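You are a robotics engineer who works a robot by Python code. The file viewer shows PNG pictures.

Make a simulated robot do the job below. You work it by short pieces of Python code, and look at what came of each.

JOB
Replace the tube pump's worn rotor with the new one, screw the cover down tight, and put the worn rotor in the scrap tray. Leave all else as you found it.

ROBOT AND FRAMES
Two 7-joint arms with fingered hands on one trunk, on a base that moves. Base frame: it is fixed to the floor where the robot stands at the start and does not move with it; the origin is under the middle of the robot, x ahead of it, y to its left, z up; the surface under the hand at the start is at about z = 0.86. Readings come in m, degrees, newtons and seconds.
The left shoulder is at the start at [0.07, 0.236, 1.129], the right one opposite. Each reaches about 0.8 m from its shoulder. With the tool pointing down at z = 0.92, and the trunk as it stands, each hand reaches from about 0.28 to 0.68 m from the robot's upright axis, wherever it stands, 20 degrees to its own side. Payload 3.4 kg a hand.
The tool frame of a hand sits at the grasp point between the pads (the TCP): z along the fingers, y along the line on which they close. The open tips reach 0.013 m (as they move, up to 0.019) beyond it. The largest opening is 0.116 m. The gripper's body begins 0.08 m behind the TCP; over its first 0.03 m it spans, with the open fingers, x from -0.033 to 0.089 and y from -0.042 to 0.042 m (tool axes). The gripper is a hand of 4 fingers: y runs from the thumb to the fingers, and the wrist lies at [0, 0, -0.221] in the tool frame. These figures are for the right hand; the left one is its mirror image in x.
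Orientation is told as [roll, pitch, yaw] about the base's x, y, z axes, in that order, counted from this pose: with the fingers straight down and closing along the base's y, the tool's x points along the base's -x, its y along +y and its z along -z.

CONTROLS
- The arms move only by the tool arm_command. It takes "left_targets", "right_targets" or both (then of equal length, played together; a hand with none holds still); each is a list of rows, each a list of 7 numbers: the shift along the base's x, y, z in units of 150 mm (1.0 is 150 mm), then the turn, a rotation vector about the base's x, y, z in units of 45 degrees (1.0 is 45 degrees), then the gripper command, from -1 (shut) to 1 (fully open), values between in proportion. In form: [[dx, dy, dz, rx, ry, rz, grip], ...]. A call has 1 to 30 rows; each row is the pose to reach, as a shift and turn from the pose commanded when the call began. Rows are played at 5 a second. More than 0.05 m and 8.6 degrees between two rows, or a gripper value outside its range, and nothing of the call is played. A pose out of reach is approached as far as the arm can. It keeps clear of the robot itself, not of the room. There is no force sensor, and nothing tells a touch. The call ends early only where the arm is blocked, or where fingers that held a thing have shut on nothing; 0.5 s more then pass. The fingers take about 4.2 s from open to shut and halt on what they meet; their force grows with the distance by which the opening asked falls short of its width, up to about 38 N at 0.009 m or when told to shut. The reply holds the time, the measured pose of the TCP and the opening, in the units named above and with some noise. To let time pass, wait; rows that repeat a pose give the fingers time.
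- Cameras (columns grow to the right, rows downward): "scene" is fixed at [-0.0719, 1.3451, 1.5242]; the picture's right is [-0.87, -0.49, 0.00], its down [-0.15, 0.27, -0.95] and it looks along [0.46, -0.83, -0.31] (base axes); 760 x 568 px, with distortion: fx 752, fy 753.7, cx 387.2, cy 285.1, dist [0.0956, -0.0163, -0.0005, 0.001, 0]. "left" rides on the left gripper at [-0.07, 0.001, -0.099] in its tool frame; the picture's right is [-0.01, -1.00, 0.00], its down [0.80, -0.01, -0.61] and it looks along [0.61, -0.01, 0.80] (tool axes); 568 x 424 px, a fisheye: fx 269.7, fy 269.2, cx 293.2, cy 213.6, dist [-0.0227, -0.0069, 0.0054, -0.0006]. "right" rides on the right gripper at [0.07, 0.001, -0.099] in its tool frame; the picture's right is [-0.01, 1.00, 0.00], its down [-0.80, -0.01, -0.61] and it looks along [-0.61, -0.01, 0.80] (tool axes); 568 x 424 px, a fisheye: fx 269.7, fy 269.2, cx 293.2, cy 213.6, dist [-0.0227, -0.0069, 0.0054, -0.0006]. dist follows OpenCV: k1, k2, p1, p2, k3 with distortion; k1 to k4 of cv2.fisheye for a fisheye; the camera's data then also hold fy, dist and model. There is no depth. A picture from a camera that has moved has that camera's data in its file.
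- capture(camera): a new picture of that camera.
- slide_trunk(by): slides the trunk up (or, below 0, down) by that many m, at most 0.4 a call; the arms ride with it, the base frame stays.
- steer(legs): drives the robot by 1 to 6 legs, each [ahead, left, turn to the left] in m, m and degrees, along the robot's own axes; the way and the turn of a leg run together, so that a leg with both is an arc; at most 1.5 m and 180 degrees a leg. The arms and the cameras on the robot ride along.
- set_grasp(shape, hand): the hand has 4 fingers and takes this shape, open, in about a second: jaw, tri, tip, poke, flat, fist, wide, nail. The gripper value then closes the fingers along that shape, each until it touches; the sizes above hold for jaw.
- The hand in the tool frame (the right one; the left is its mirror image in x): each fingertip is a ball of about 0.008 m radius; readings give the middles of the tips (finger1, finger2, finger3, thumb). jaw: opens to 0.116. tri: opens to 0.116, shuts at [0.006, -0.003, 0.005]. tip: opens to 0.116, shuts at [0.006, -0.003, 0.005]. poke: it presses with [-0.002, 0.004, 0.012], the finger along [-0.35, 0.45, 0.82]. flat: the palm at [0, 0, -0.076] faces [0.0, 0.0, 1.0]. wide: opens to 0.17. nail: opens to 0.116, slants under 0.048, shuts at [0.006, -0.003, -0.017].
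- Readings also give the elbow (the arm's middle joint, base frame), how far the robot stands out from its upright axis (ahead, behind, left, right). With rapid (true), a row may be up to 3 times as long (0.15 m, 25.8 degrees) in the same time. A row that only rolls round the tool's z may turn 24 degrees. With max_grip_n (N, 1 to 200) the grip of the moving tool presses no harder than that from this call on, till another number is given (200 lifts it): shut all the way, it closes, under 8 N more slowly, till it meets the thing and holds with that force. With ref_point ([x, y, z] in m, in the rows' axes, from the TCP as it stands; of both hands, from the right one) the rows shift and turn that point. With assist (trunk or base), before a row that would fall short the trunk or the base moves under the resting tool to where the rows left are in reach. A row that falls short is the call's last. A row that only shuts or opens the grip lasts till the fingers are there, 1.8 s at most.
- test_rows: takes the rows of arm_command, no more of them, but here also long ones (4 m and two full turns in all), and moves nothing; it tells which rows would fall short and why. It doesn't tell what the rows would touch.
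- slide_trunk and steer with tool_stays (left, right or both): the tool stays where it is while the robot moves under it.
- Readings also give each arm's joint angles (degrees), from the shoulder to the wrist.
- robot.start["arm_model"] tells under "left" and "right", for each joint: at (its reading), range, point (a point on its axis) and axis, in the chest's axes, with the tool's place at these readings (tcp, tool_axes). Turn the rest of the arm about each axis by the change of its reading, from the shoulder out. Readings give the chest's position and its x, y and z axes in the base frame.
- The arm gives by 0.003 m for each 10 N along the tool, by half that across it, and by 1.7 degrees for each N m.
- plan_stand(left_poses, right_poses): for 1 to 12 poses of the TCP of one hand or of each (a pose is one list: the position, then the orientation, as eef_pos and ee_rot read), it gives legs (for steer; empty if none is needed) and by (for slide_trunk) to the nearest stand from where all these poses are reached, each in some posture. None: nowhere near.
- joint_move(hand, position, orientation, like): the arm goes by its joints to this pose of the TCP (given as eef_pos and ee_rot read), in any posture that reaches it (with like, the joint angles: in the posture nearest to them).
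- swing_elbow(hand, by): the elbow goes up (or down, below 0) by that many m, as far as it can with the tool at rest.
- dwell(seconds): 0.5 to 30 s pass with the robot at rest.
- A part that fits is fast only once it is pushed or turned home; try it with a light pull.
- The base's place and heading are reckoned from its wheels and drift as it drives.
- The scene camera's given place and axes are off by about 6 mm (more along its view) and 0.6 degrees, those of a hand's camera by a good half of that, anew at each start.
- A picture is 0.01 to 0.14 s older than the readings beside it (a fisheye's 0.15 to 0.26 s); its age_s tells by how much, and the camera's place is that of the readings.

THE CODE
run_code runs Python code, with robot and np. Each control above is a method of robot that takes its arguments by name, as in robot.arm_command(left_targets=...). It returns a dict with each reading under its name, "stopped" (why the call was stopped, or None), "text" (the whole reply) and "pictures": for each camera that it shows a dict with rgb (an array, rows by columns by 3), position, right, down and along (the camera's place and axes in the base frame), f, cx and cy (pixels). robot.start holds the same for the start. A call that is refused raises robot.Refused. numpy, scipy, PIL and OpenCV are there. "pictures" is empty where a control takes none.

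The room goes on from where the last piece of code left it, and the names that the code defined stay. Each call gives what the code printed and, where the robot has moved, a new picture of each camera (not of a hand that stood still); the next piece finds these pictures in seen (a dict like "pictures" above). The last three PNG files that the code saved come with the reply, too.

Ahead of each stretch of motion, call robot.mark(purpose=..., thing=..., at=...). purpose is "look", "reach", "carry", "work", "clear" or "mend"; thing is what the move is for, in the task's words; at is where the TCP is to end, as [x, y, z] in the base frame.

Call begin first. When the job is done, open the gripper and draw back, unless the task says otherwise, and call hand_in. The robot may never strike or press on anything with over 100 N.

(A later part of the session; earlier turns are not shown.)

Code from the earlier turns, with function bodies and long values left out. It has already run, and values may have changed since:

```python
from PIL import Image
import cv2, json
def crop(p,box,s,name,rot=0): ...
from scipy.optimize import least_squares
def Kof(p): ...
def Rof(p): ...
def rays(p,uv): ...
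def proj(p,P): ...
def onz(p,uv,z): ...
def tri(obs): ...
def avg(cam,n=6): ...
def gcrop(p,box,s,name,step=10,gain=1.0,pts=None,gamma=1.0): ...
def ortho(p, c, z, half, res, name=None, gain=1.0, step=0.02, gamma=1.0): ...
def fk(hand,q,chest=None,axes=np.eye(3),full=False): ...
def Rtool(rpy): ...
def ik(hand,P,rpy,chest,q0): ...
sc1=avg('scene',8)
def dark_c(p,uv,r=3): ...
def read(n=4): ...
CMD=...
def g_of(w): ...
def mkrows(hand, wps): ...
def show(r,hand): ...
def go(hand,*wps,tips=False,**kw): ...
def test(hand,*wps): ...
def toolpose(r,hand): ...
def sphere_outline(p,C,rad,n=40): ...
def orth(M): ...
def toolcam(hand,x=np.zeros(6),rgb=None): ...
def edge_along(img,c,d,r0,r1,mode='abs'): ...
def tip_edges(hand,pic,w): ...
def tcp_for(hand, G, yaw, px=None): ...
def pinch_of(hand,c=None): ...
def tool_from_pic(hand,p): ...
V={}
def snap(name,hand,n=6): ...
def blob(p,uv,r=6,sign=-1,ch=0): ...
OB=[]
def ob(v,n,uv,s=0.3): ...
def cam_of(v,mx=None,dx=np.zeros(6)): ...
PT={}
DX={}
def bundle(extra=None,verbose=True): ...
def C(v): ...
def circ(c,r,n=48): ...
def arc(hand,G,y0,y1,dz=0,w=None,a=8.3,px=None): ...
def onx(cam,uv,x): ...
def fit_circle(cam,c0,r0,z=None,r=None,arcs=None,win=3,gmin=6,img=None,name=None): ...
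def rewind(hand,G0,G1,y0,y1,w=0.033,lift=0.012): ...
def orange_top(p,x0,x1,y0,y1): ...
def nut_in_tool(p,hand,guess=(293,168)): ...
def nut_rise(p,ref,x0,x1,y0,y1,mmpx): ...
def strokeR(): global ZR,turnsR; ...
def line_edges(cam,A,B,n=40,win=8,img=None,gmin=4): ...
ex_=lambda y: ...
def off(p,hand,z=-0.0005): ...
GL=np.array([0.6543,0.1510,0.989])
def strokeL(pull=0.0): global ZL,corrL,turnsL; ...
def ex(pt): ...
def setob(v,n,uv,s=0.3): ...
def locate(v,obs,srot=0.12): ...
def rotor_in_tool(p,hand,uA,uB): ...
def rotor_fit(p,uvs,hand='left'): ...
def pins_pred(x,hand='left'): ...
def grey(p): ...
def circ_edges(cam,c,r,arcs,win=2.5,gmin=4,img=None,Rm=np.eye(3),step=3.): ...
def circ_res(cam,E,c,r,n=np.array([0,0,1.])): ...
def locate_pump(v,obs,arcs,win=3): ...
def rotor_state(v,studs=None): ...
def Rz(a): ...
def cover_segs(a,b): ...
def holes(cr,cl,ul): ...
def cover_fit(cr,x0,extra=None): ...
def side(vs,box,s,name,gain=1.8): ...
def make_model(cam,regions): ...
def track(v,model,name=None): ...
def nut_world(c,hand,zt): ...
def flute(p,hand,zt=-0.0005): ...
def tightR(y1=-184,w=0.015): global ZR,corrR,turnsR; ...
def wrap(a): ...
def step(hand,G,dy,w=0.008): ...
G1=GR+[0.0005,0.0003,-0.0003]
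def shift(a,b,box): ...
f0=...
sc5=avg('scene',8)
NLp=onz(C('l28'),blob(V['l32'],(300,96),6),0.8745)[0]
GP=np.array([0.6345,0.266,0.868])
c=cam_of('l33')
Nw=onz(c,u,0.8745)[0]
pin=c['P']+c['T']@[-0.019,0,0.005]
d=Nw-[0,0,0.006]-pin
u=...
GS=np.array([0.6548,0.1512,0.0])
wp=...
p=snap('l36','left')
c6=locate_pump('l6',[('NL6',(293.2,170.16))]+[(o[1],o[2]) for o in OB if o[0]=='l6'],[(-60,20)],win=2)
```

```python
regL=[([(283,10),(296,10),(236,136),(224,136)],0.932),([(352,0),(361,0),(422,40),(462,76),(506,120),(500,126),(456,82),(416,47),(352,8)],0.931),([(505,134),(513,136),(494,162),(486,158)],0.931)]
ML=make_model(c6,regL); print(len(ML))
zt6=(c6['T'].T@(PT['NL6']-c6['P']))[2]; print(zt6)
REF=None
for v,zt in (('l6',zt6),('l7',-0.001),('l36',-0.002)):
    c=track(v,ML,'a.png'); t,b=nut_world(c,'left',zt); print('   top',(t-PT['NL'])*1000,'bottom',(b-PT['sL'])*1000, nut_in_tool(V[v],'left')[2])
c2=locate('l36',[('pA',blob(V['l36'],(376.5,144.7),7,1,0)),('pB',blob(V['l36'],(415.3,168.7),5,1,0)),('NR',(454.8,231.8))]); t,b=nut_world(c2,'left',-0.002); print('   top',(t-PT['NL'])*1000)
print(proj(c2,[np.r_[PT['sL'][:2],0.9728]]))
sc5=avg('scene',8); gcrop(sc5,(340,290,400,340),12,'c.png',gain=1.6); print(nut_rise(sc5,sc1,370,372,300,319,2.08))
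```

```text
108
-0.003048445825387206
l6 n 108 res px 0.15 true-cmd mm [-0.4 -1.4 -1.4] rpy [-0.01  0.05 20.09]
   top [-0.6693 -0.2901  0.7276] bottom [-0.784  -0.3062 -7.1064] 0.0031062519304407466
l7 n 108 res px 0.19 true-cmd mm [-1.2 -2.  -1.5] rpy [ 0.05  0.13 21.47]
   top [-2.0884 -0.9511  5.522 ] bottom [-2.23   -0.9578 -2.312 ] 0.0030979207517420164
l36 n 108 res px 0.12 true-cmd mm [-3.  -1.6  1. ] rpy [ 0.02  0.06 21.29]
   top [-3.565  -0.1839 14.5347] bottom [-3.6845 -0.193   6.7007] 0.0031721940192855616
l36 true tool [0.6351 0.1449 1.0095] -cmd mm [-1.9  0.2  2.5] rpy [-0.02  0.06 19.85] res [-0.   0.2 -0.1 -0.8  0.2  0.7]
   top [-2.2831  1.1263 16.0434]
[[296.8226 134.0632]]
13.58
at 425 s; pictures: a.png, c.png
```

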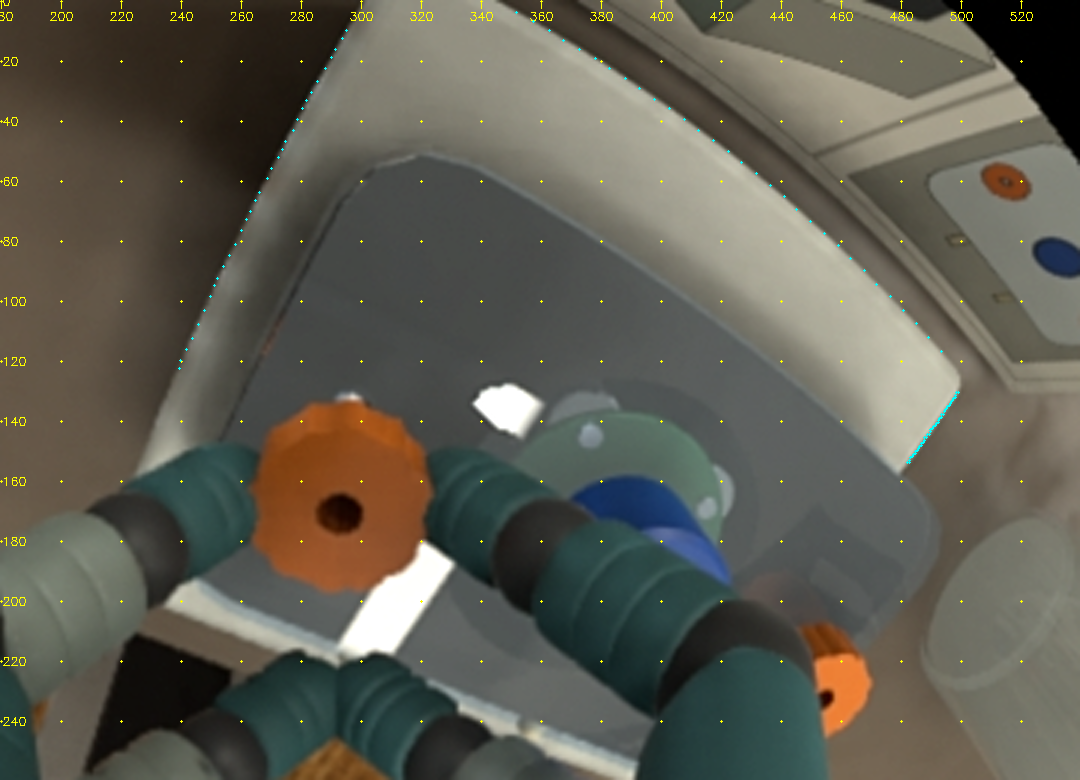

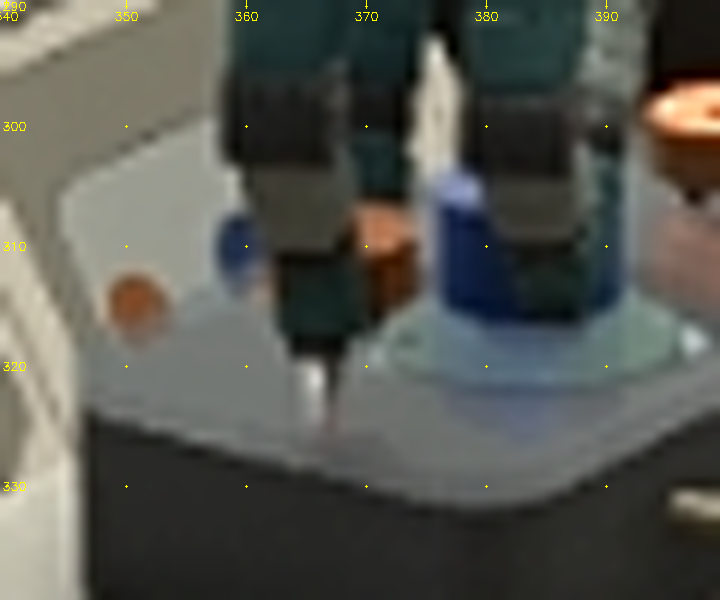

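```python
obs=[('NL6',(293.2,170.16))]+[(o[1],o[2]) for o in OB if o[0]=='l6']; P3=np.array([PT[o[0]] for o in obs]); U=np.array([o[1] for o in obs],float)
s=least_squares(lambda x:np.r_[((proj(cam_of('l6',None,x),P3)-U)/0.3).ravel(),x[:3]/0.002,x[3:5]/np.radians(0.1),x[5]/np.radians(2)],np.zeros(6),x_scale=1e-3); DX['l6']=s.x; print(s.x[:3]*1000,np.degrees(s.x[3:]),s.fun[:8]*0.3)
c6=C('l6'); ML=make_model(c6,regL); zt6=(c6['T'].T@(PT['NL6']-c6['P']))[2]; print(zt6)
for v,zt in (('l6',zt6),('l7',-0.001),('l36',-0.0015)):
    c=track(v,ML); t,b=nut_world(c,'left',zt); print('   top',(t-PT['NL'])*1000,'bottom',(b-PT['sL'])*1000, proj(c,[np.r_[PT['sL'][:2],0.9728]]))
```

```text
[ 0.0767  0.2185 -1.6421] [-0.0248 -0.0026 -1.34  ] [-0.1611 -0.0231 -0.0575 -0.1233 -0.2258  0.3106  0.4717 -0.148 ]
-0.0021080376829133484
l6 n 108 res px 0.19 true-cmd mm [ 0.5 -0.7 -0.5] rpy [-0.01  0.05 18.98]
   top [-0.0567 -0.133   0.724 ] bottom [-0.1709 -0.1481 -7.11  ] [[293.1228 147.6064]]
l7 n 108 res px 0.18 true-cmd mm [-0.3 -1.3 -0.5] rpy [ 0.05  0.13 20.35]
   top [-1.0274 -0.5905  6.4938] bottom [-1.1681 -0.5962 -1.3402] [[293.6737 140.5366]]
l36 n 108 res px 0.12 true-cmd mm [-2.1 -0.9  2. ] rpy [ 0.02  0.06 20.17]
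   top [-2.7443  0.1094 15.0549] bottom [-2.863   0.1013  7.2209] [[295.4269 133.4827]]
at 425 s; pictures: none, as the robot has not moved
```

```python
def checkL(v):
    p=snap(v,'left'); c=track(v,ML); t,b=nut_world(c,'left',-0.0015); e1=(t-PT['NL'])*1000
    uA=blob(p,proj(c,PT['pA'])[0],7,1,0); uB=blob(p,proj(c,PT['pB'])[0],5,1,0); print('   top',e1,'pin res',proj(c,[PT['pA'],PT['pB']])-[uA,uB])
    s_=avg('scene',8); print('   rise',nut_rise(s_,sc1,369,371,300,319,2.08)); gcrop(s_,(340,290,400,340),12,'c.png',gain=1.6); return e1
r=go('left',dict(d=[0.0021,-0.0005,-0.002]),dict(d=[0,0,-0.002]),dict(d=[0,0,-0.0008]),dict(d=[0,0,-0.0002])); e=checkL('l37')
```

```text
t 426.5 stop None | pos [0.6368, 0.1424, 1.0023] err mm [-2.2 -1.8  0.3] rot [0.0, 0.0, 19.9] w 0.0189 q [77.0, 18.2, -81.3, 102.9, -101.2, 97.0, 13.0]
   >> left joints allow a turn about the tool's z of: [180.0, -160.0]
l37 tool [0.6377 0.1435 1.0026] err mm [-1.4 -0.7  0.6] rpy [ 0.02  0.09 19.94]
l37 n 108 res px 0.12 true-cmd mm [-1.7 -2.   0.4] rpy [-0.01  0.09 20.18]
   top [-0.2548 -1.466   8.4837] pin res [[-1.169  -0.0449]
 [-1.3164 -0.2322]]
   rise 9.21
at 427 s; pictures: scene, left, c.png
```

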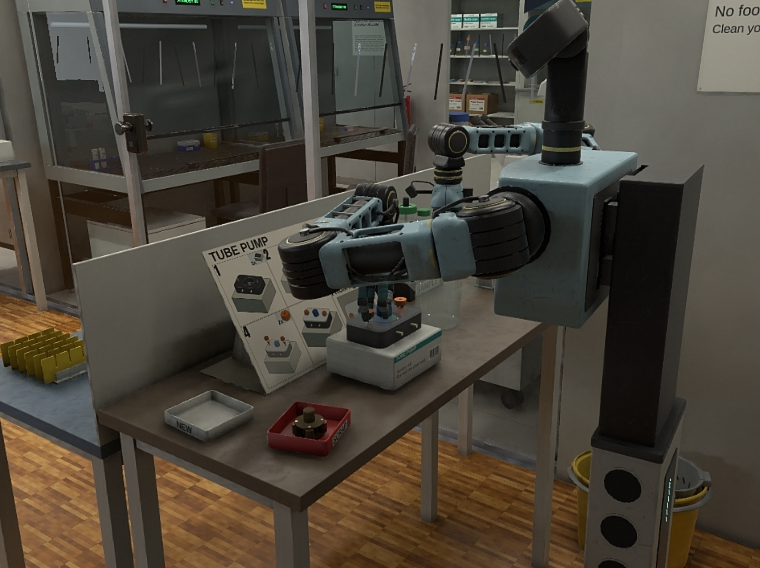

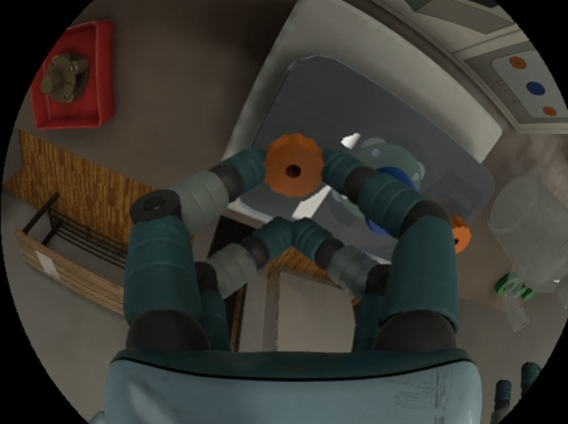

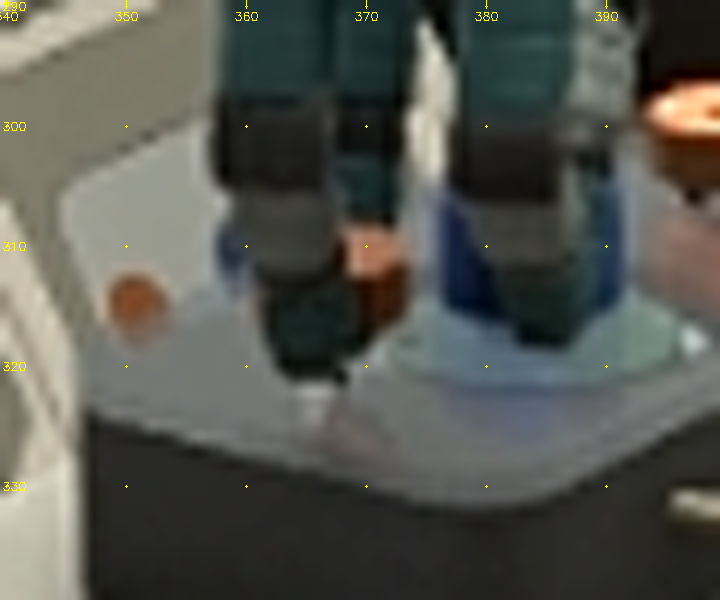

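```python
r=go('left',dict(d=[0.0001,0.0009,-0.0005]),dict(d=[0,0,-0.0015]),dict(d=[0,0,-0.0015]),dict(d=[0,0,-0.001]),dict(d=[0,0,-0.0003]),tips=True); e=checkL('l38')
side(['l37','l38'],(252,122,332,202),6,'b.png',2.0)
```

```text
t 428.2 stop None | pos [0.6377, 0.1443, 0.9975] err mm [-1.4 -0.8  0.3] rot [0.0, 0.0, 19.8] w 0.018 q [76.6, 18.4, -81.7, 102.6, -101.6, 96.5, 12.5]
   >> left joints allow a turn about the tool's z of: [180.0, -160.0]
   tips [[-0.0189, 0.0168, 0.0042], [0.0188, 0.0054, 0.0017], [0.0197, -0.0054, 0.001], [-0.0195, -0.0171, 0.0038]]
l38 tool [0.6365 0.1447 0.9979] err mm [-2.7 -0.4  0.7] rpy [ 0.05  0.17 19.89]
l38 n 108 res px 0.11 true-cmd mm [-1.7 -1.7  0.1] rpy [ 0.03  0.18 20.11]
   top [-0.2999 -0.4093  3.3734] pin res [[-1.3674  0.8612]
 [-1.0882  0.0889]]
   rise 3.36
at 428 s; pictures: scene, left, c.png, b.png
```

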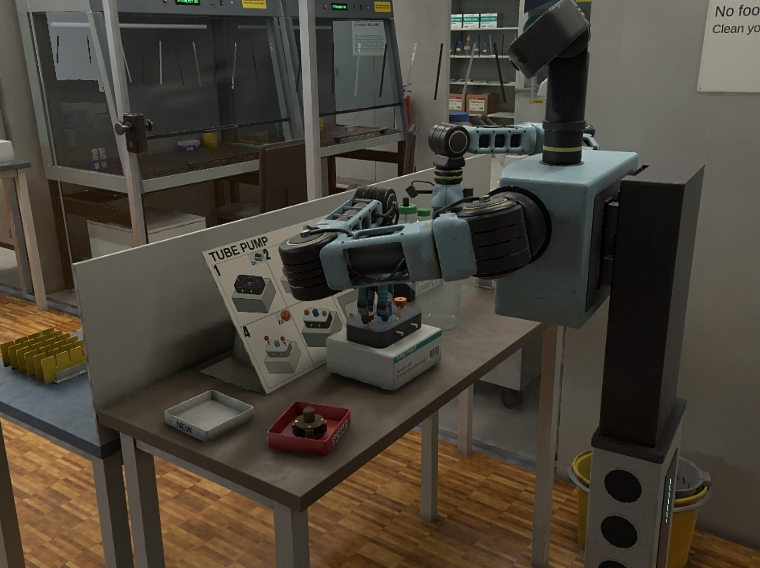

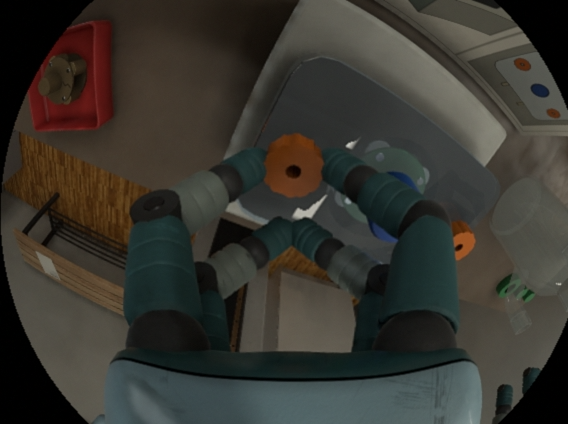

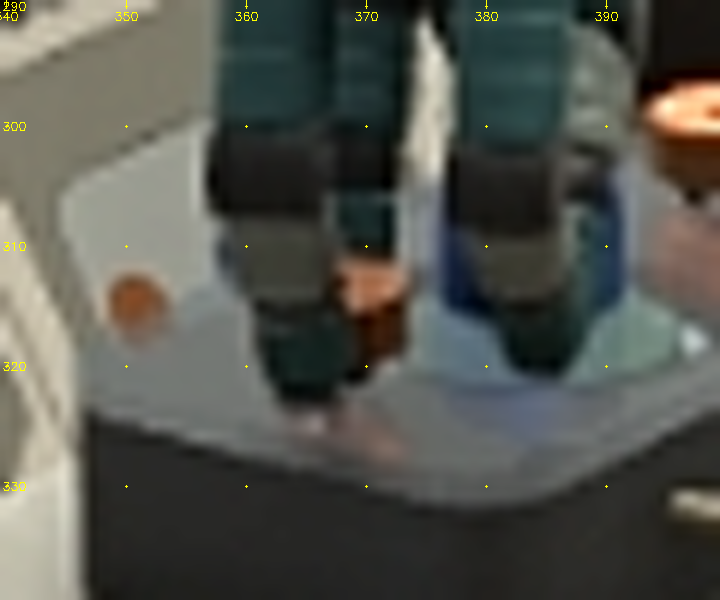

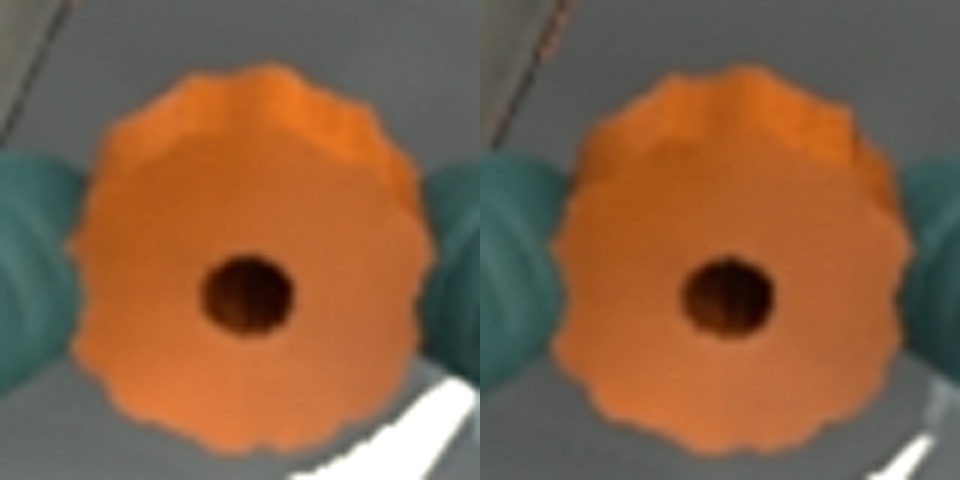

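```python
G0=pinch_of('left'); print(G0); Ge=np.array([0.6553,0.1512,G0[2]-0.0012])
robot.mark(purpose="work",thing="screw the left thumb nut down",at=list(map(float,tcp_for('left',GL,-156))))
wp=[dict(d=[0,0,-0.0008])]; n=23
for i in range(1,n+1):
    y=20-176*i/n; s_=min(1,i/12); G=G0+(Ge-G0)*s_; G[2]=G0[2]-0.0008-0.0005*i/n; wp.append(dict(p=tcp_for('left',G,y),yaw=y,n=1))
r=go('left',*wp,dict(d=[0,0,0.0035]),dict(d=[0,0,0.0005]),tips=True); p=snap('l39','left'); turnsL=176; print(off(p,'left'),flute(V['l38'],'left'),flute(p,'left'))
sc5=avg('scene',8); gcrop(sc5,(340,290,400,340),12,'c.png',gain=1.6); print(nut_rise(sc5,sc1,363,365,303,319,2.08))
side(['l38','l39'],(252,122,332,202),6,'b.png',2.0)
c=locate('l39',[('NR',blob(p,proj(cam_of('l39'),PT['NR'])[0],6))]+[(n_,blob(p,proj(cam_of('l39'),PT[n_])[0],7,1,0)) for n_ in('pC','pD')]); print(onz(c,blob(p,(293,168),10),PT['NL'][2]+0.0035)-PT['NL'], c['P'][2]-PT['NL'][2])
```

```text
[0.657  0.1516 0.9922]
t 434.0 stop None | pos [0.6724, 0.1594, 0.9985] err mm [-0.3  0.5 -1.4] rot [-0.3, 0.1, -156.2] w 0.0174 q [83.9, 20.1, -88.1, 97.2, -96.0, 90.6, -169.1]
   >> left joints allow a turn about the tool's z of: [0.0, -350.0]
   tips [[-0.0197, 0.0177, 0.0039], [0.0188, 0.0054, 0.0017], [0.0197, -0.0054, 0.001], [-0.0195, -0.0171, 0.0038]]
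l39 tool [0.6713 0.1589 0.9994] err mm [-1.3  0.  -0.5] rpy [  -0.25    0.29 -156.15]
(array([290.6047, 168.9085]), array([0.4211, 1.2938])) (np.float64(10.0), np.float64(0.33)) (np.float64(7.0), np.float64(0.3))
Traceback (most recent call last):
  File "code93", line 8, in <module>
    sc5=avg('scene',8); gcrop(sc5,(340,290,400,340),12,'c.png',gain=1.6); print(nut_rise(sc5,sc1,363,365,303,319,2.08))
                                                                                ~~~~~~~~^^^^^^^^^^^^^^^^^^^^^^^^^^^^^^
  File "code25", line 8, in nut_rise
    return round((e(ref)-e(p))*mmpx,2)
                         ~^^^
  File "code25", line 4, in e
    a=q['rgb'][y0:y1,x0:x1].astype(float)[...,0].mean(1); i=np.argmax(a); h=(a[i]+a[:i].min())/2
                                                                                  ~~~~~~~~~^^
ValueError: zero-size array to reduction operation minimum which has no identity
at 434 s; pictures: scene, left, c.png
```

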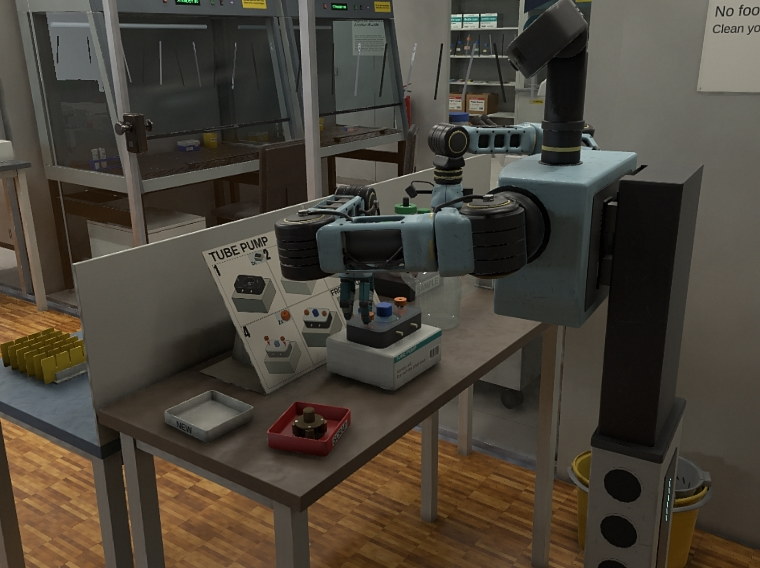

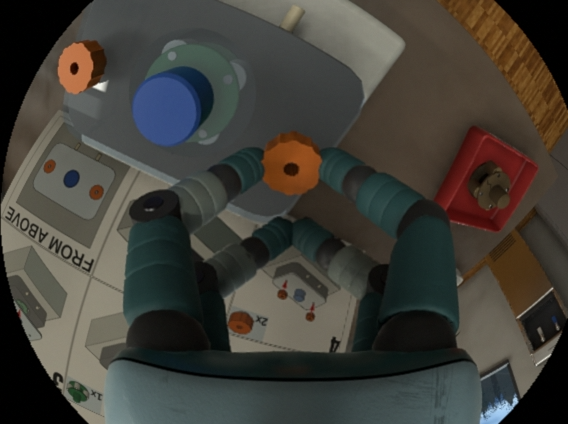

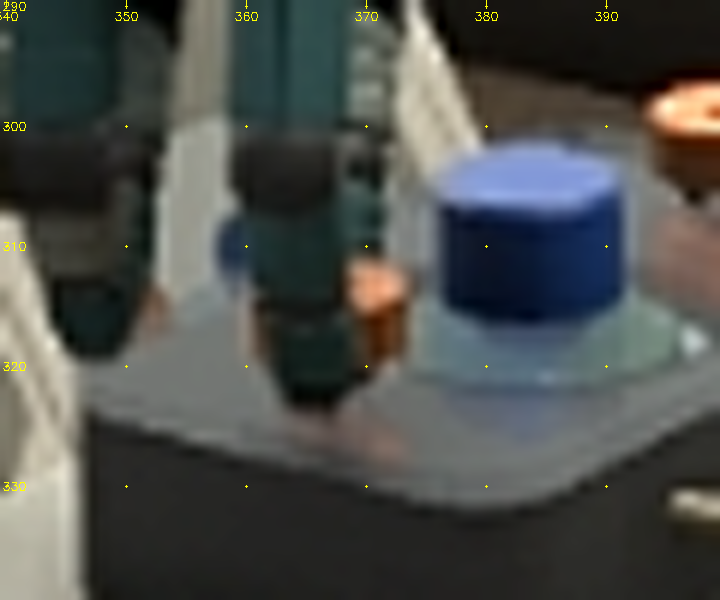

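```python
rs=nut_rise(sc5,sc1,369,371,304,319,2.08); print('rise under pull',rs)
corrL=np.array([0.0008,0.0005,0]); ZL=0.0034
def tightL(y1=-156,w=0.015):
    global ZL,turnsL,corrL
    G1=GL+[0.0005,0,ZL-0.0002]
    r=go('left',*rewind('left',pinch_of('left'),G1+corrL,CMD['left']['rpy'][2],20,lift=0.011))
    if r['stopped']: return None
    q=avg('left',3); u,e=off(q,'left',-0.001); s_=avg('scene',6)
    try: rs=nut_rise(s_,sc1,369,371,304,319,2.08)
    except Exception: rs=None
    print('  offset',e,'flute',flute(q,'left'),'rise',rs)
    dw=Rtool([0,0,20])@np.r_[e/1000,0]; Gc=G1+corrL+0.6*dw; corrL=corrL+0.4*dw
    if abs(e[0])>3.2: print('OFF CENTRE'); return None
    dz=-(20-y1)/360*0.001
    r=go('left',dict(p=tcp_for('left',Gc,20),w=w,n=1),dict(w=w),*arc('left',G1,20,y1,dz)); ZL+=dz; turnsL+=20-y1
    p=snap('tmp','left',4); print(turnsL,off(p,'left',-0.001)[1],'flute',flute(p,'left'))
    return None if r['stopped'] else p
if rs<4.2:
    for k in range(4):
        p=tightL()
        if p is None: break
```

```text
rise under pull 3.32
t 439.7 stop None | pos [0.6368, 0.1459, 0.9984] err mm [-0.9  0.9  1.2] rot [0.1, 0.2, 19.7] w 0.0328 q [78.4, 18.7, -83.3, 102.9, -100.1, 95.2, 12.9]
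   >> left joints allow a turn about the tool's z of: [180.0, -160.0]
  offset [ 0.6342 -0.2447] flute (np.float64(1.6), np.float64(0.24)) rise 3.0
t 445.5 stop None | pos [0.6718, 0.1588, 0.9981] err mm [-0.4  0.1  1.4] rot [-0.3, -0.3, -156.2] w 0.0171 q [84.5, 19.7, -88.9, 96.8, -95.1, 90.0, -169.1]
   >> left joints allow a turn about the tool's z of: [0.0, -350.0]
tmp tool [0.6709 0.1583 0.9958] err mm [-1.2 -0.5 -0.9] rpy [  -0.34   -0.17 -156.15]
352 [0.8936 0.9168] flute (np.float64(0.3), np.float64(0.3))
t 451.1 stop None | pos [0.6353, 0.1451, 0.9987] err mm [-2.2  0.3  2. ] rot [-0.1, 0.1, 19.9] w 0.0345 q [79.3, 19.0, -84.4, 103.4, -99.4, 94.2, 13.5]
   >> left joints allow a turn about the tool's z of: [180.0, -160.0]
  offset [-0.3703 -0.708 ] flute (np.float64(-1.5), np.float64(0.25)) rise 2.68
t 457.3 stop None | pos [0.6709, 0.1581, 0.9963] err mm [-1.3 -0.6  0.1] rot [-0.2, -0.1, -155.8] w 0.0174 q [84.8, 19.7, -89.5, 96.6, -94.9, 89.4, -168.8]
   >> left joints allow a turn about the tool's z of: [0.0, -350.0]
tmp tool [0.6716 0.1576 0.9964] err mm [-0.5 -1.1  0.2] rpy [  -0.23   -0.07 -155.74]
528 [0.7638 0.5546] flute (np.float64(0.0), np.float64(0.31))
t 462.9 stop None | pos [0.6375, 0.1451, 0.997] err mm [-0.3  0.5  0.8] rot [0.1, 0.0, 20.0] w 0.0344 q [80.0, 18.8, -85.2, 102.9, -99.1, 93.7, 13.5]
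   >> left joints allow a turn about the tool's z of: [180.0, -160.0]
  offset [ 1.6121 -0.5753] flute (np.float64(-6.6), np.float64(0.27)) rise 2.43
t 468.3 stop None | pos [0.6711, 0.1564, 0.9957] err mm [-1.1 -2.3 -0. ] rot [-0.2, 0.1, -156.1] w 0.0184 q [85.1, 19.8, -90.0, 96.8, -94.9, 89.0, -168.9]
   >> left joints allow a turn about the tool's z of: [0.0, -350.0]
tmp tool [0.6726 0.1578 0.9964] err mm [ 0.5 -0.9  0.6] rpy [  -0.1     0.14 -156.04]
704 [1.0661 0.5409] flute (np.float64(-5.2), np.float64(0.32))
t 473.9 stop None | pos [0.6374, 0.1444, 0.9957] err mm [ 0.2  0.2 -0. ] rot [-0.1, -0.2, 19.9] w 0.033 q [80.3, 18.9, -85.7, 103.1, -99.0, 93.1, 13.6]
   >> left joints allow a turn about the tool's z of: [180.0, -160.0]
  offset [0.6048 0.1938] flute (np.float64(-6.2), np.float64(0.28)) rise 1.88
t 480.3 stop None | pos [0.6719, 0.1574, 0.996] err mm [-0.3 -1.3  0.8] rot [-0.1, -0.2, -156.0] w 0.0175 q [85.2, 19.9, -90.0, 96.6, -94.5, 88.9, -169.1]
   >> left joints allow a turn about the tool's z of: [0.0, -350.0]
tmp tool [0.6721 0.1604 0.9958] err mm [-0.1  1.6  0.6] rpy [  -0.11   -0.17 -155.9 ]
880 [0.542  0.9038] flute (np.float64(-3.5), np.float64(0.32))
at 480 s; pictures: scene
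```

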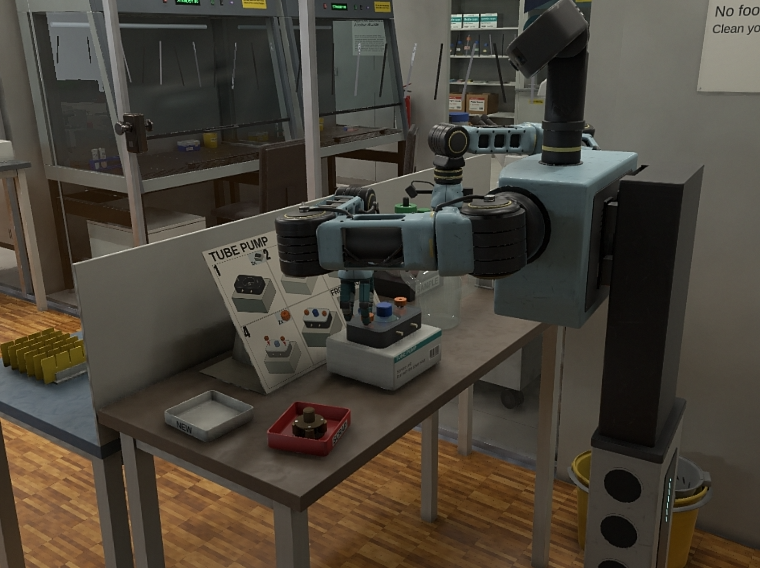

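```python
for k in range(3):
    p=tightL()
    if p is None: break
V['l40']=V['tmp']
```

```text
t 485.9 stop None | pos [0.6356, 0.1441, 0.9952] err mm [-1.4 -0.1 -0. ] rot [0.2, 0.0, 19.8] w 0.0336 q [82.2, 18.8, -87.6, 102.9, -97.3, 91.5, 13.8]
   >> left joints allow a turn about the tool's z of: [180.0, -160.0]
  offset [0.2317 0.7893] flute (np.float64(-9.4), np.float64(0.28)) rise 1.44
t 492.2 stop None | pos [0.6708, 0.1576, 0.9948] err mm [-1.4 -1.1  0. ] rot [0.1, -0.2, -156.3] w 0.0174 q [86.0, 20.1, -91.0, 96.8, -94.0, 87.9, -169.2]
   >> left joints allow a turn about the tool's z of: [0.0, -340.0]
tmp tool [0.6722 0.158  0.9951] err mm [ 0.  -0.8  0.3] rpy [   0.14   -0.03 -156.19]
1056 [0.3508 0.8557] flute (np.float64(-5.6), np.float64(0.29))
t 497.8 stop None | pos [0.6365, 0.1433, 0.9966] err mm [-0.3 -1.1  1.8] rot [-0.2, -0.1, 20.0] w 0.0335 q [83.6, 19.2, -88.7, 103.5, -96.4, 90.4, 14.4]
   >> left joints allow a turn about the tool's z of: [180.0, -160.0]
  offset [-0.6763 -0.3094] flute (np.float64(-7.2), np.float64(0.29)) rise 0.85
t 503.9 stop None | pos [0.6726, 0.1571, 0.9957] err mm [ 0.4 -1.6  1.4] rot [-0.1, -0.2, -156.2] w 0.0186 q [86.7, 19.9, -91.6, 96.9, -93.4, 87.7, -169.1]
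   >> left joints allow a turn about the tool's z of: [0.0, -340.0]
tmp tool [0.672  0.1586 0.9941] err mm [-0.2 -0.2 -0.1] rpy [  -0.13   -0.13 -156.24]
1232 [0.172  0.6978] flute (np.float64(-2.7), np.float64(0.27))
t 509.5 stop None | pos [0.6364, 0.143, 0.9952] err mm [-0.7 -1.4  0.9] rot [0.0, -0.1, 19.7] w 0.0327 q [84.2, 18.8, -89.7, 102.8, -95.9, 89.8, 13.8]
   >> left joints allow a turn about the tool's z of: [180.0, -160.0]
  offset [0.8875 0.8258] flute (np.float64(-8.7), np.float64(0.25)) rise 0.37
t 515.7 stop None | pos [0.6712, 0.1578, 0.9936] err mm [-1.  -0.9 -0.2] rot [0.0, -0.1, -156.4] w 0.0172 q [86.9, 19.8, -92.1, 96.6, -93.3, 87.2, -169.3]
   >> left joints allow a turn about the tool's z of: [0.0, -340.0]
tmp tool [0.6718 0.1594 0.9938] err mm [-0.4  0.7  0. ] rpy [  -0.06    0.1  -156.24]
1408 [0.7347 1.0251] flute (np.float64(-6.1), np.float64(0.32))
at 516 s; pictures: scene
```

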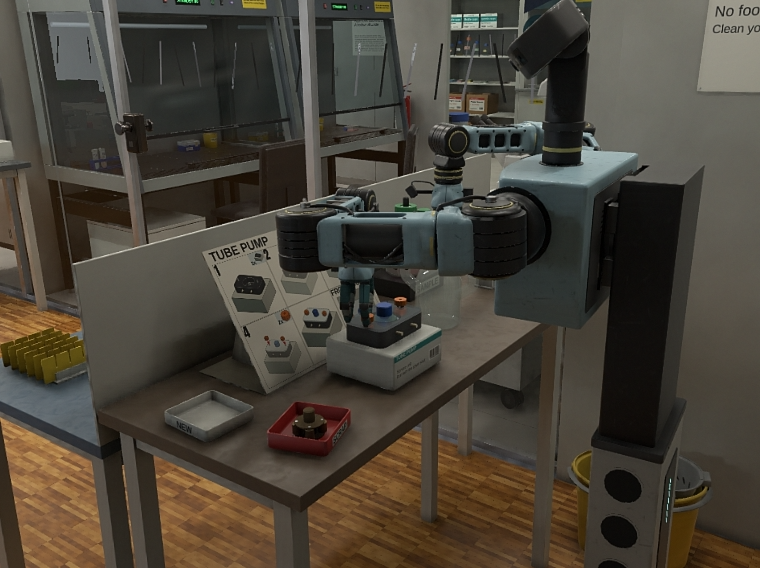

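```python
ZL=0.0002
p=tightL(-38,w=0.008); V['l41']=V['tmp']; G1=pinch_of('left'); f0=flute(p,'left')[0]; tot=0; hist=[]
for k in range(8):
    f=step('left',G1,-14.7,w=0.008 if tot>-4 else 0.0); turnsL+=14.7; sl=wrap(f-f0+8)-8; f0=f; tot+=sl; print('   slip',round(sl,1),'total',round(tot,1),round(turnsL)); hist.append(V['tmp'])
    if sl<-9 or abs(off(V['tmp'],'left')[1][0])>3: break
V['t0'],V['t1']=hist[-2],hist[-1]
side(['l41','t0','t1'],(232,112,352,252),4,'b.png',1.8)
sc5=avg('scene',8); print('pump shift px',shift(sc1,sc5,(420,335,446,372)),shift(sc1,sc5,(380,350,420,392)))
```

```text
t 521.4 stop None | pos [0.6354, 0.1441, 0.9952] err mm [-1.3 -0.5  1.2] rot [0.1, 0.2, 19.8] w 0.0337 q [85.0, 18.9, -90.4, 103.1, -95.1, 89.1, 14.2]
   >> left joints allow a turn about the tool's z of: [180.0, -160.0]
  offset [-1.228 -0.169] flute (np.float64(-7.5), np.float64(0.26)) rise 0.08
t 524.2 stop None | pos [0.6393, 0.1628, 0.9938] err mm [-0.5  0.1 -0. ] rot [0.1, 0.2, -37.9] w 0.0211 q [86.0, 22.5, -91.6, 105.2, -94.5, 88.1, -44.9]
   >> left joints allow a turn about the tool's z of: [120.0, -220.0]
tmp tool [0.6387 0.1626 0.9936] err mm [-1.2 -0.1 -0.2] rpy [  0.1    0.25 -37.76]
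1466 [-0.2818  0.3583] flute (np.float64(-0.2), np.float64(0.25))
t 525.4 stop None | pos [0.6422, 0.1658, 0.9935] err mm [-1.1 -0.3 -0.3] rot [0.0, 0.0, -52.6] w 0.0212 q [86.2, 23.1, -91.8, 105.0, -94.4, 87.7, -60.3]
   >> left joints allow a turn about the tool's z of: [110.0, -230.0]
   tips [[-0.0186, 0.0159, 0.0042], [0.019, 0.0052, -0.0013], [0.0183, -0.0048, -0.0009], [-0.019, -0.0165, 0.0031]]
tmp tool [0.6435 0.1664 0.9927] err mm [ 0.2  0.3 -1.2] rpy [  0.05   0.14 -52.57]
   yaw -52.7 [0.1463 0.4302] flute (np.float64(-3.0), np.float64(0.23)) world phase 10.3
   slip -2.8 total -2.8 1481
t 526.6 stop None | pos [0.6467, 0.1694, 0.9941] err mm [-0.8  0.9  0.3] rot [0.1, 0.3, -66.9] w 0.0211 q [86.5, 23.3, -92.0, 104.3, -94.1, 87.7, -75.7]
   >> left joints allow a turn about the tool's z of: [90.0, -250.0]
   tips [[-0.0186, 0.0159, 0.0042], [0.019, 0.0052, -0.0013], [0.0183, -0.0048, -0.0009], [-0.019, -0.0165, 0.0031]]
tmp tool [0.6451 0.1686 0.9928] err mm [-2.4  0.1 -1. ] rpy [  0.1    0.34 -66.83]
   yaw -67.4 [-0.0418  0.2238] flute (np.float64(-4.6), np.float64(0.24)) world phase -2.8
   slip -1.6 total -4.4 1495
t 527.7 stop None | pos [0.6518, 0.1735, 0.9923] err mm [-0.4  3.7 -1.5] rot [0.0, 0.0, -82.0] w 0.0205 q [86.6, 23.6, -92.1, 103.5, -93.9, 87.6, -91.9]
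   >> left joints allow a turn about the tool's z of: [80.0, -260.0]
   tips [[-0.0183, 0.0151, 0.0039], [0.019, 0.0052, -0.0013], [0.0183, -0.0048, -0.0009], [-0.0186, -0.0157, 0.0032]]
tmp tool [0.6522 0.1736 0.9934] err mm [-0.   3.8 -0.4] rpy [  0.05   0.19 -81.93]
   yaw -82.10000000000001 [-3.0505  0.2354] flute (np.float64(13.0), np.float64(0.23)) world phase -5.1
   slip -12.4 total -16.8 1510
pump shift px (array([ 0.05, -0.01], dtype=float32), 0.998) (array([ 0.04, -0.01], dtype=float32), 0.998)
at 528 s; pictures: scene, left, b.png
```

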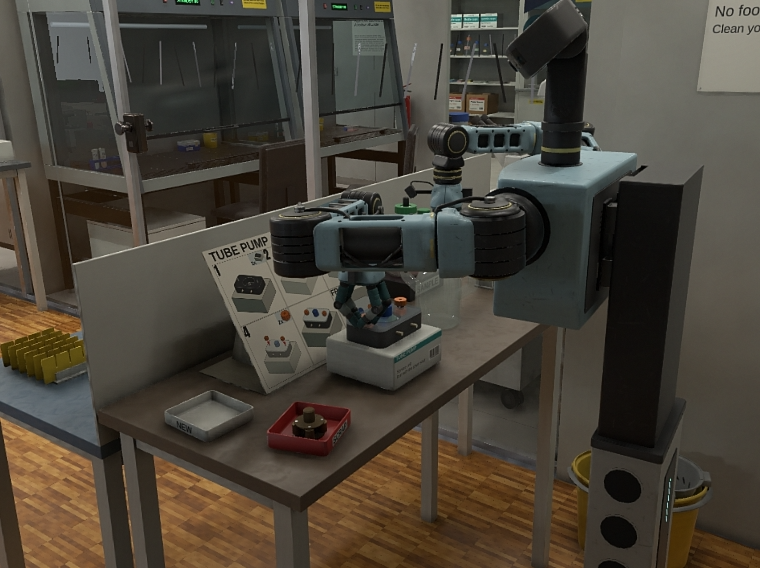

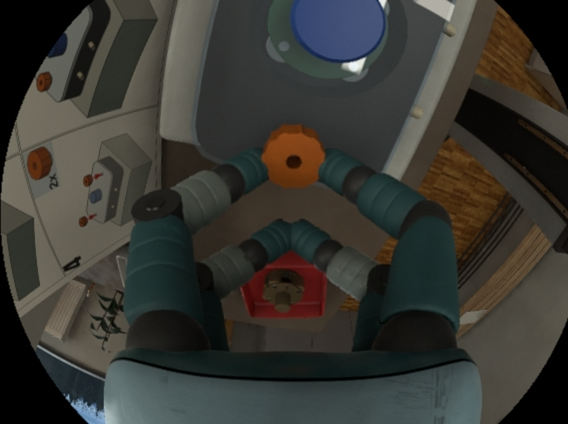

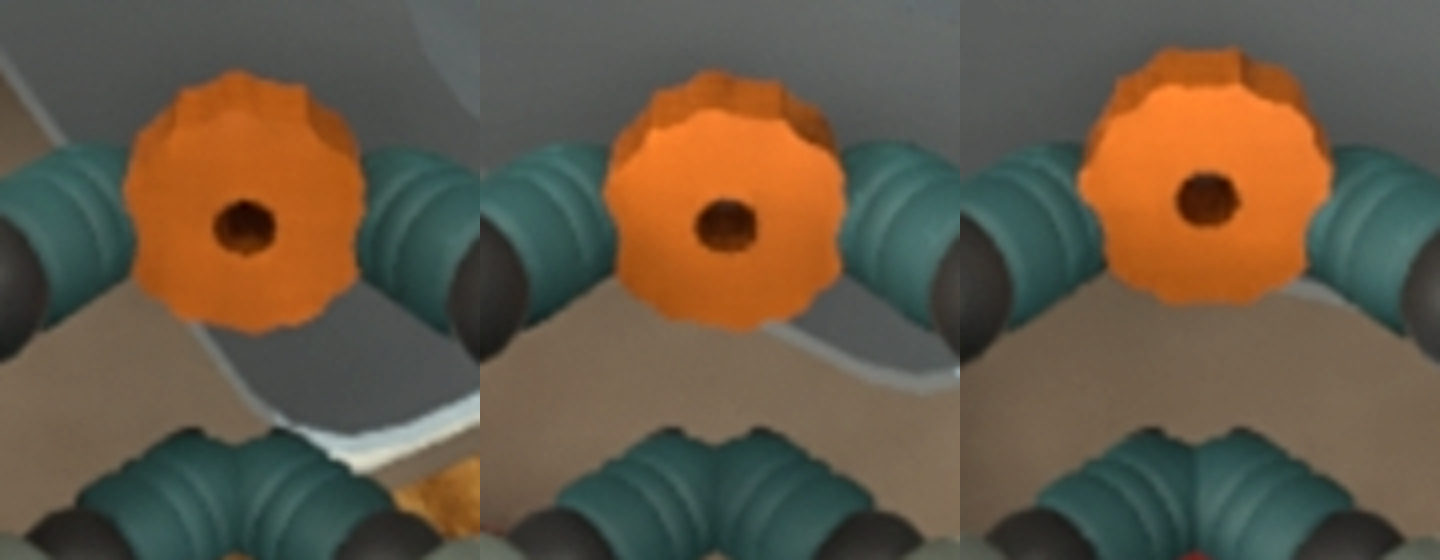

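```python
y0=CMD['left']['rpy'][2]; pxl=-0.0176
r=go('left',dict(w=0.032),dict(p=tcp_for('left',G1,y0,pxl))); q=snap('l42','left',4); u,e=off(q,'left',-0.001); f=flute(q,'left'); print(e,f,'world',wrap(y0-f[0]))
def step2(dy,w):
    y=CMD['left']['rpy'][2]; r=go('left',*arc('left',G1,y,y+dy,0,w=w,a=6,px=pxl)); p=snap('tmp','left',4); f=flute(p,'left'); e=off(p,'left',-0.001)[1]; print('   yaw',y+dy,e,'flute',f,'world phase',round(wrap(y+dy-f[0]),1)); return f[0],e
if -0.5<e[0]<2.2:
    r=go('left',dict(w=0.006,n=2),*arc('left',G1,y0,y0-12,0,a=6,px=pxl)); q=snap('l43','left',4); f0=flute(q,'left')[0]; print('gripped',off(q,'left',-0.001)[1],f0,'world',wrap(y0-12-f0))
    for k in range(4):
        f,e=step2(-11,0.006); sl=wrap(f-f0+8)-8; f0=f; print('   slip',sl)
        if abs(e[0])>2.8: break
    side(['l42','l43','tmp'],(232,112,352,252),4,'b.png',1.8)
sc5=avg('scene',8); print('pump shift px',shift(sc1,sc5,(420,335,446,372)),shift(sc1,sc5,(380,350,420,392)))
```

```text
t 529.4 stop None | pos [0.6523, 0.1685, 0.9944] err mm [-0.1  0.1  0.6] rot [-0.1, -0.2, -82.4] w 0.0328 q [86.6, 23.3, -91.9, 103.4, -93.8, 87.3, -92.0]
   >> left joints allow a turn about the tool's z of: [80.0, -260.0]
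l42 tool [0.6508 0.1682 0.9944] err mm [-1.6 -0.2  0.5] rpy [  0.05  -0.03 -82.24]
[1.1174 1.2102] (np.float64(12.0), np.float64(0.22)) world -4.1000000000000085
t 532.0 stop None | pos [0.6539, 0.1672, 0.9937] err mm [-2.2 -1.4 -0.1] rot [0.0, -0.1, -93.8] w 0.0202 q [86.8, 22.9, -92.1, 102.6, -93.8, 87.2, -104.0]
   >> left joints allow a turn about the tool's z of: [60.0, -280.0]
l43 tool [0.6555 0.1684 0.9936] err mm [-0.5 -0.1 -0.2] rpy [  0.02  -0.04 -93.85]
gripped [1.9325 1.308 ] -0.2 world -3.9000000000000057
t 533.2 stop None | pos [0.6588, 0.1671, 0.994] err mm [-0.6 -0.9  0.2] rot [-0.1, 0.2, -105.0] w 0.0201 q [87.0, 22.4, -92.2, 101.4, -93.6, 87.4, -115.7]
   >> left joints allow a turn about the tool's z of: [50.0, -290.0]
tmp tool [0.6581 0.1674 0.9929] err mm [-1.3 -0.6 -0.9] rpy [   0.03    0.27 -104.92]
   yaw -105.10000000000001 [1.8671 0.8387] flute (np.float64(-6.6), np.float64(0.3)) world phase -8.5
   slip -6.399999999999999
t 534.2 stop None | pos [0.6619, 0.1663, 0.995] err mm [-0.6 -0.5  1.2] rot [0.1, -0.1, -115.8] w 0.0201 q [87.1, 22.3, -92.2, 100.9, -93.6, 87.1, -126.9]
   >> left joints allow a turn about the tool's z of: [40.0, -300.0]
tmp tool [0.6614 0.1659 0.9946] err mm [-1.1 -0.9  0.8] rpy [   0.09    0.1  -115.71]
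   yaw -116.10000000000001 [1.8834 0.8848] flute (np.float64(-8.8), np.float64(0.33)) world phase 12.7
   slip -2.200000000000003
t 535.1 stop None | pos [0.6641, 0.1649, 0.9947] err mm [-1.3 -0.1  0.9] rot [-0.1, 0.2, -126.3] w 0.0198 q [87.2, 21.5, -92.3, 99.8, -93.4, 87.2, -137.8]
   >> left joints allow a turn about the tool's z of: [30.0, -310.0]
tmp tool [0.6637 0.1648 0.9933] err mm [-1.7 -0.3 -0.5] rpy [  -0.06    0.2  -126.18]
   yaw -127.10000000000001 [2.2473 0.8138] flute (np.float64(-11.5), np.float64(0.28)) world phase 4.4
   slip -2.6999999999999993
t 536.2 stop None | pos [0.6664, 0.161, 0.9943] err mm [-1.5 -1.8  0.5] rot [0.1, 0.1, -137.4] w 0.02 q [87.2, 20.9, -92.4, 98.8, -93.3, 87.0, -149.2]
   >> left joints allow a turn about the tool's z of: [20.0, -320.0]
tmp tool [0.6663 0.1618 0.994 ] err mm [-1.6 -0.9  0.1] rpy [   0.12    0.22 -137.24]
   yaw -138.10000000000002 [2.7135 0.474 ] flute (np.float64(-12.4), np.float64(0.33)) world phase -5.7
   slip -0.8999999999999986
pump shift px (array([ 0.04, -0.02], dtype=float32), 0.998) (array([ 0.13, -0.09], dtype=float32), 0.992)
at 536 s; pictures: scene, left, b.png
```

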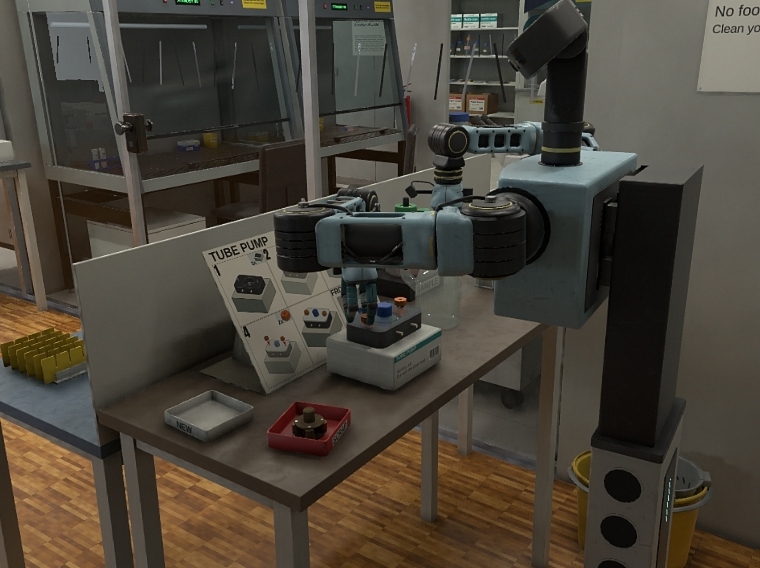

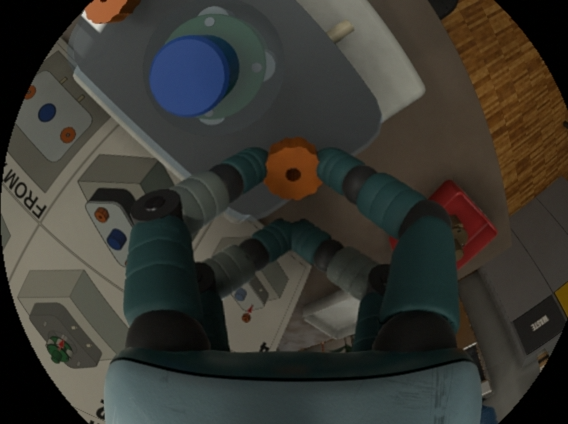

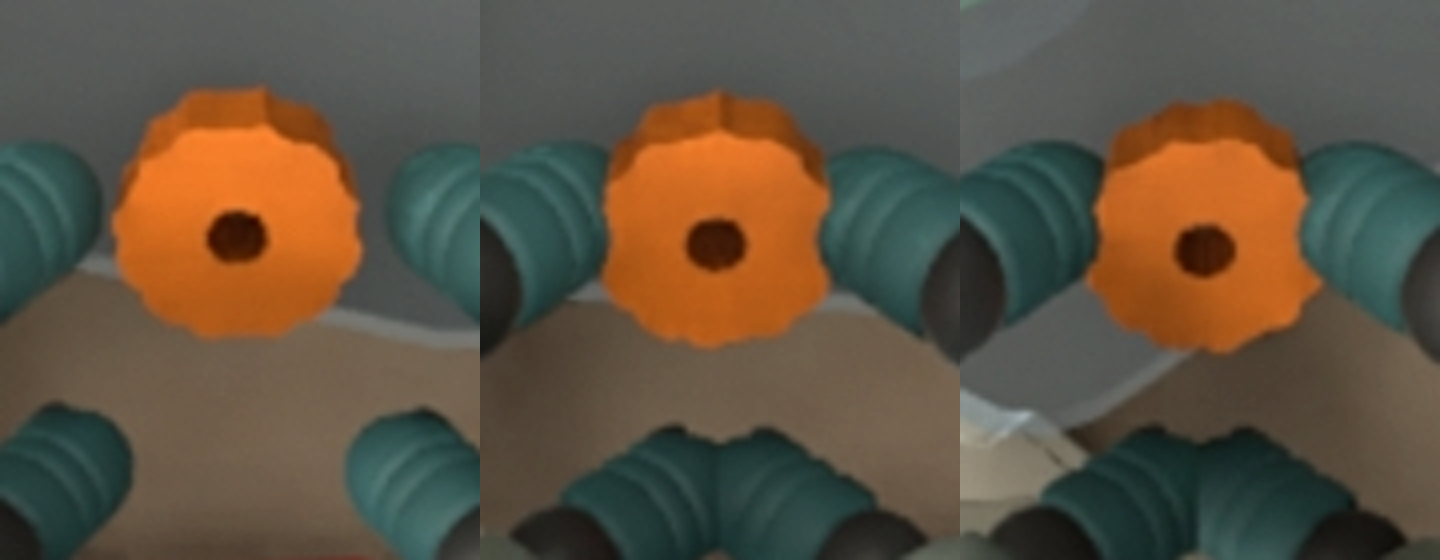

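```python
robot.mark(purpose="clear",thing="left thumb nut",at=[0.63,0.22,1.13])
r=go('left',dict(w=0.034),dict(d=[0,0,0.006]),dict(d=[0,0,0.016]),dict(d=[0,0.005,0.025],w=0.07),dict(p=[0.63,0.22,1.13],w=0.116,v=0.02)); p=snap('l44','left'); gcrop(p,(0,0,568,424),2,'a.png',50,1.6)
q=snap('r46','right'); gcrop(q,(30,0,240,130),5,'b.png',20,1.7); print(r['right_gripper_width'],r['left_gripper_width'])
sc6=avg('scene',12)
print('nut heights vs start, mm',nut_rise(sc6,sc1,398,402,290,304,2.22),nut_rise(sc6,sc1,365,369,309,319,2.08))
print('knob',shift(sc1,sc6,(374,300,394,313)),'nutR',shift(sc1,sc6,(391,294,409,306)),'nutL',shift(sc1,sc6,(358,310,372,325)))
for n_,b in dict(pump=(420,335,446,372),scrap=(262,432,330,458),new=(160,412,215,445),card=(205,235,300,300)).items(): print(n_,shift(sc1,sc6,b))
a=np.vstack([cv2.resize(np.clip(s_['rgb'][270:465,150:490]*1.5,0,255).astype(np.uint8),None,fx=3,fy=3,interpolation=cv2.INTER_CUBIC) for s_ in(sc1,sc6)]); Image.fromarray(a).save('c.png')
```

```text
t 540.1 stop None | pos [0.6307, 0.2205, 1.1304] err mm [0.7 0.5 0.4] rot [0.2, -0.1, -138.1] w 0.1156 q [99.3, 33.4, -81.0, 111.6, -77.6, 99.9, -148.2]
   >> left joints allow a turn about the tool's z of: [20.0, -360.0]
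l44 tool [0.6297 0.2204 1.1296] err mm [-0.3  0.4 -0.4] rpy [   0.21   -0.01 -137.92]
r46 tool [ 0.6005 -0.0978  1.0891] err mm [ 0.5  2.2 -0.9] rpy [   0.09   -0.37 -162.01]
0.0352 0.1156
nut heights vs start, mm 0.01 -0.08
knob (array([-0.18, -0.16], dtype=float32), 0.985) nutR (array([0.04, 0.06], dtype=float32), 0.996) nutL (array([-0.07,  0.1 ], dtype=float32), 0.983)
pump (array([0.04, 0.01], dtype=float32), 0.998)
scrap (array([11.39,  5.45], dtype=float32), 0.604)
new (array([-0.79, -1.64], dtype=float32), 0.513)
card (array([-0.01, -0.15], dtype=float32), 0.77)
at 540 s; pictures: scene, left, a.png, b.png, c.png
```

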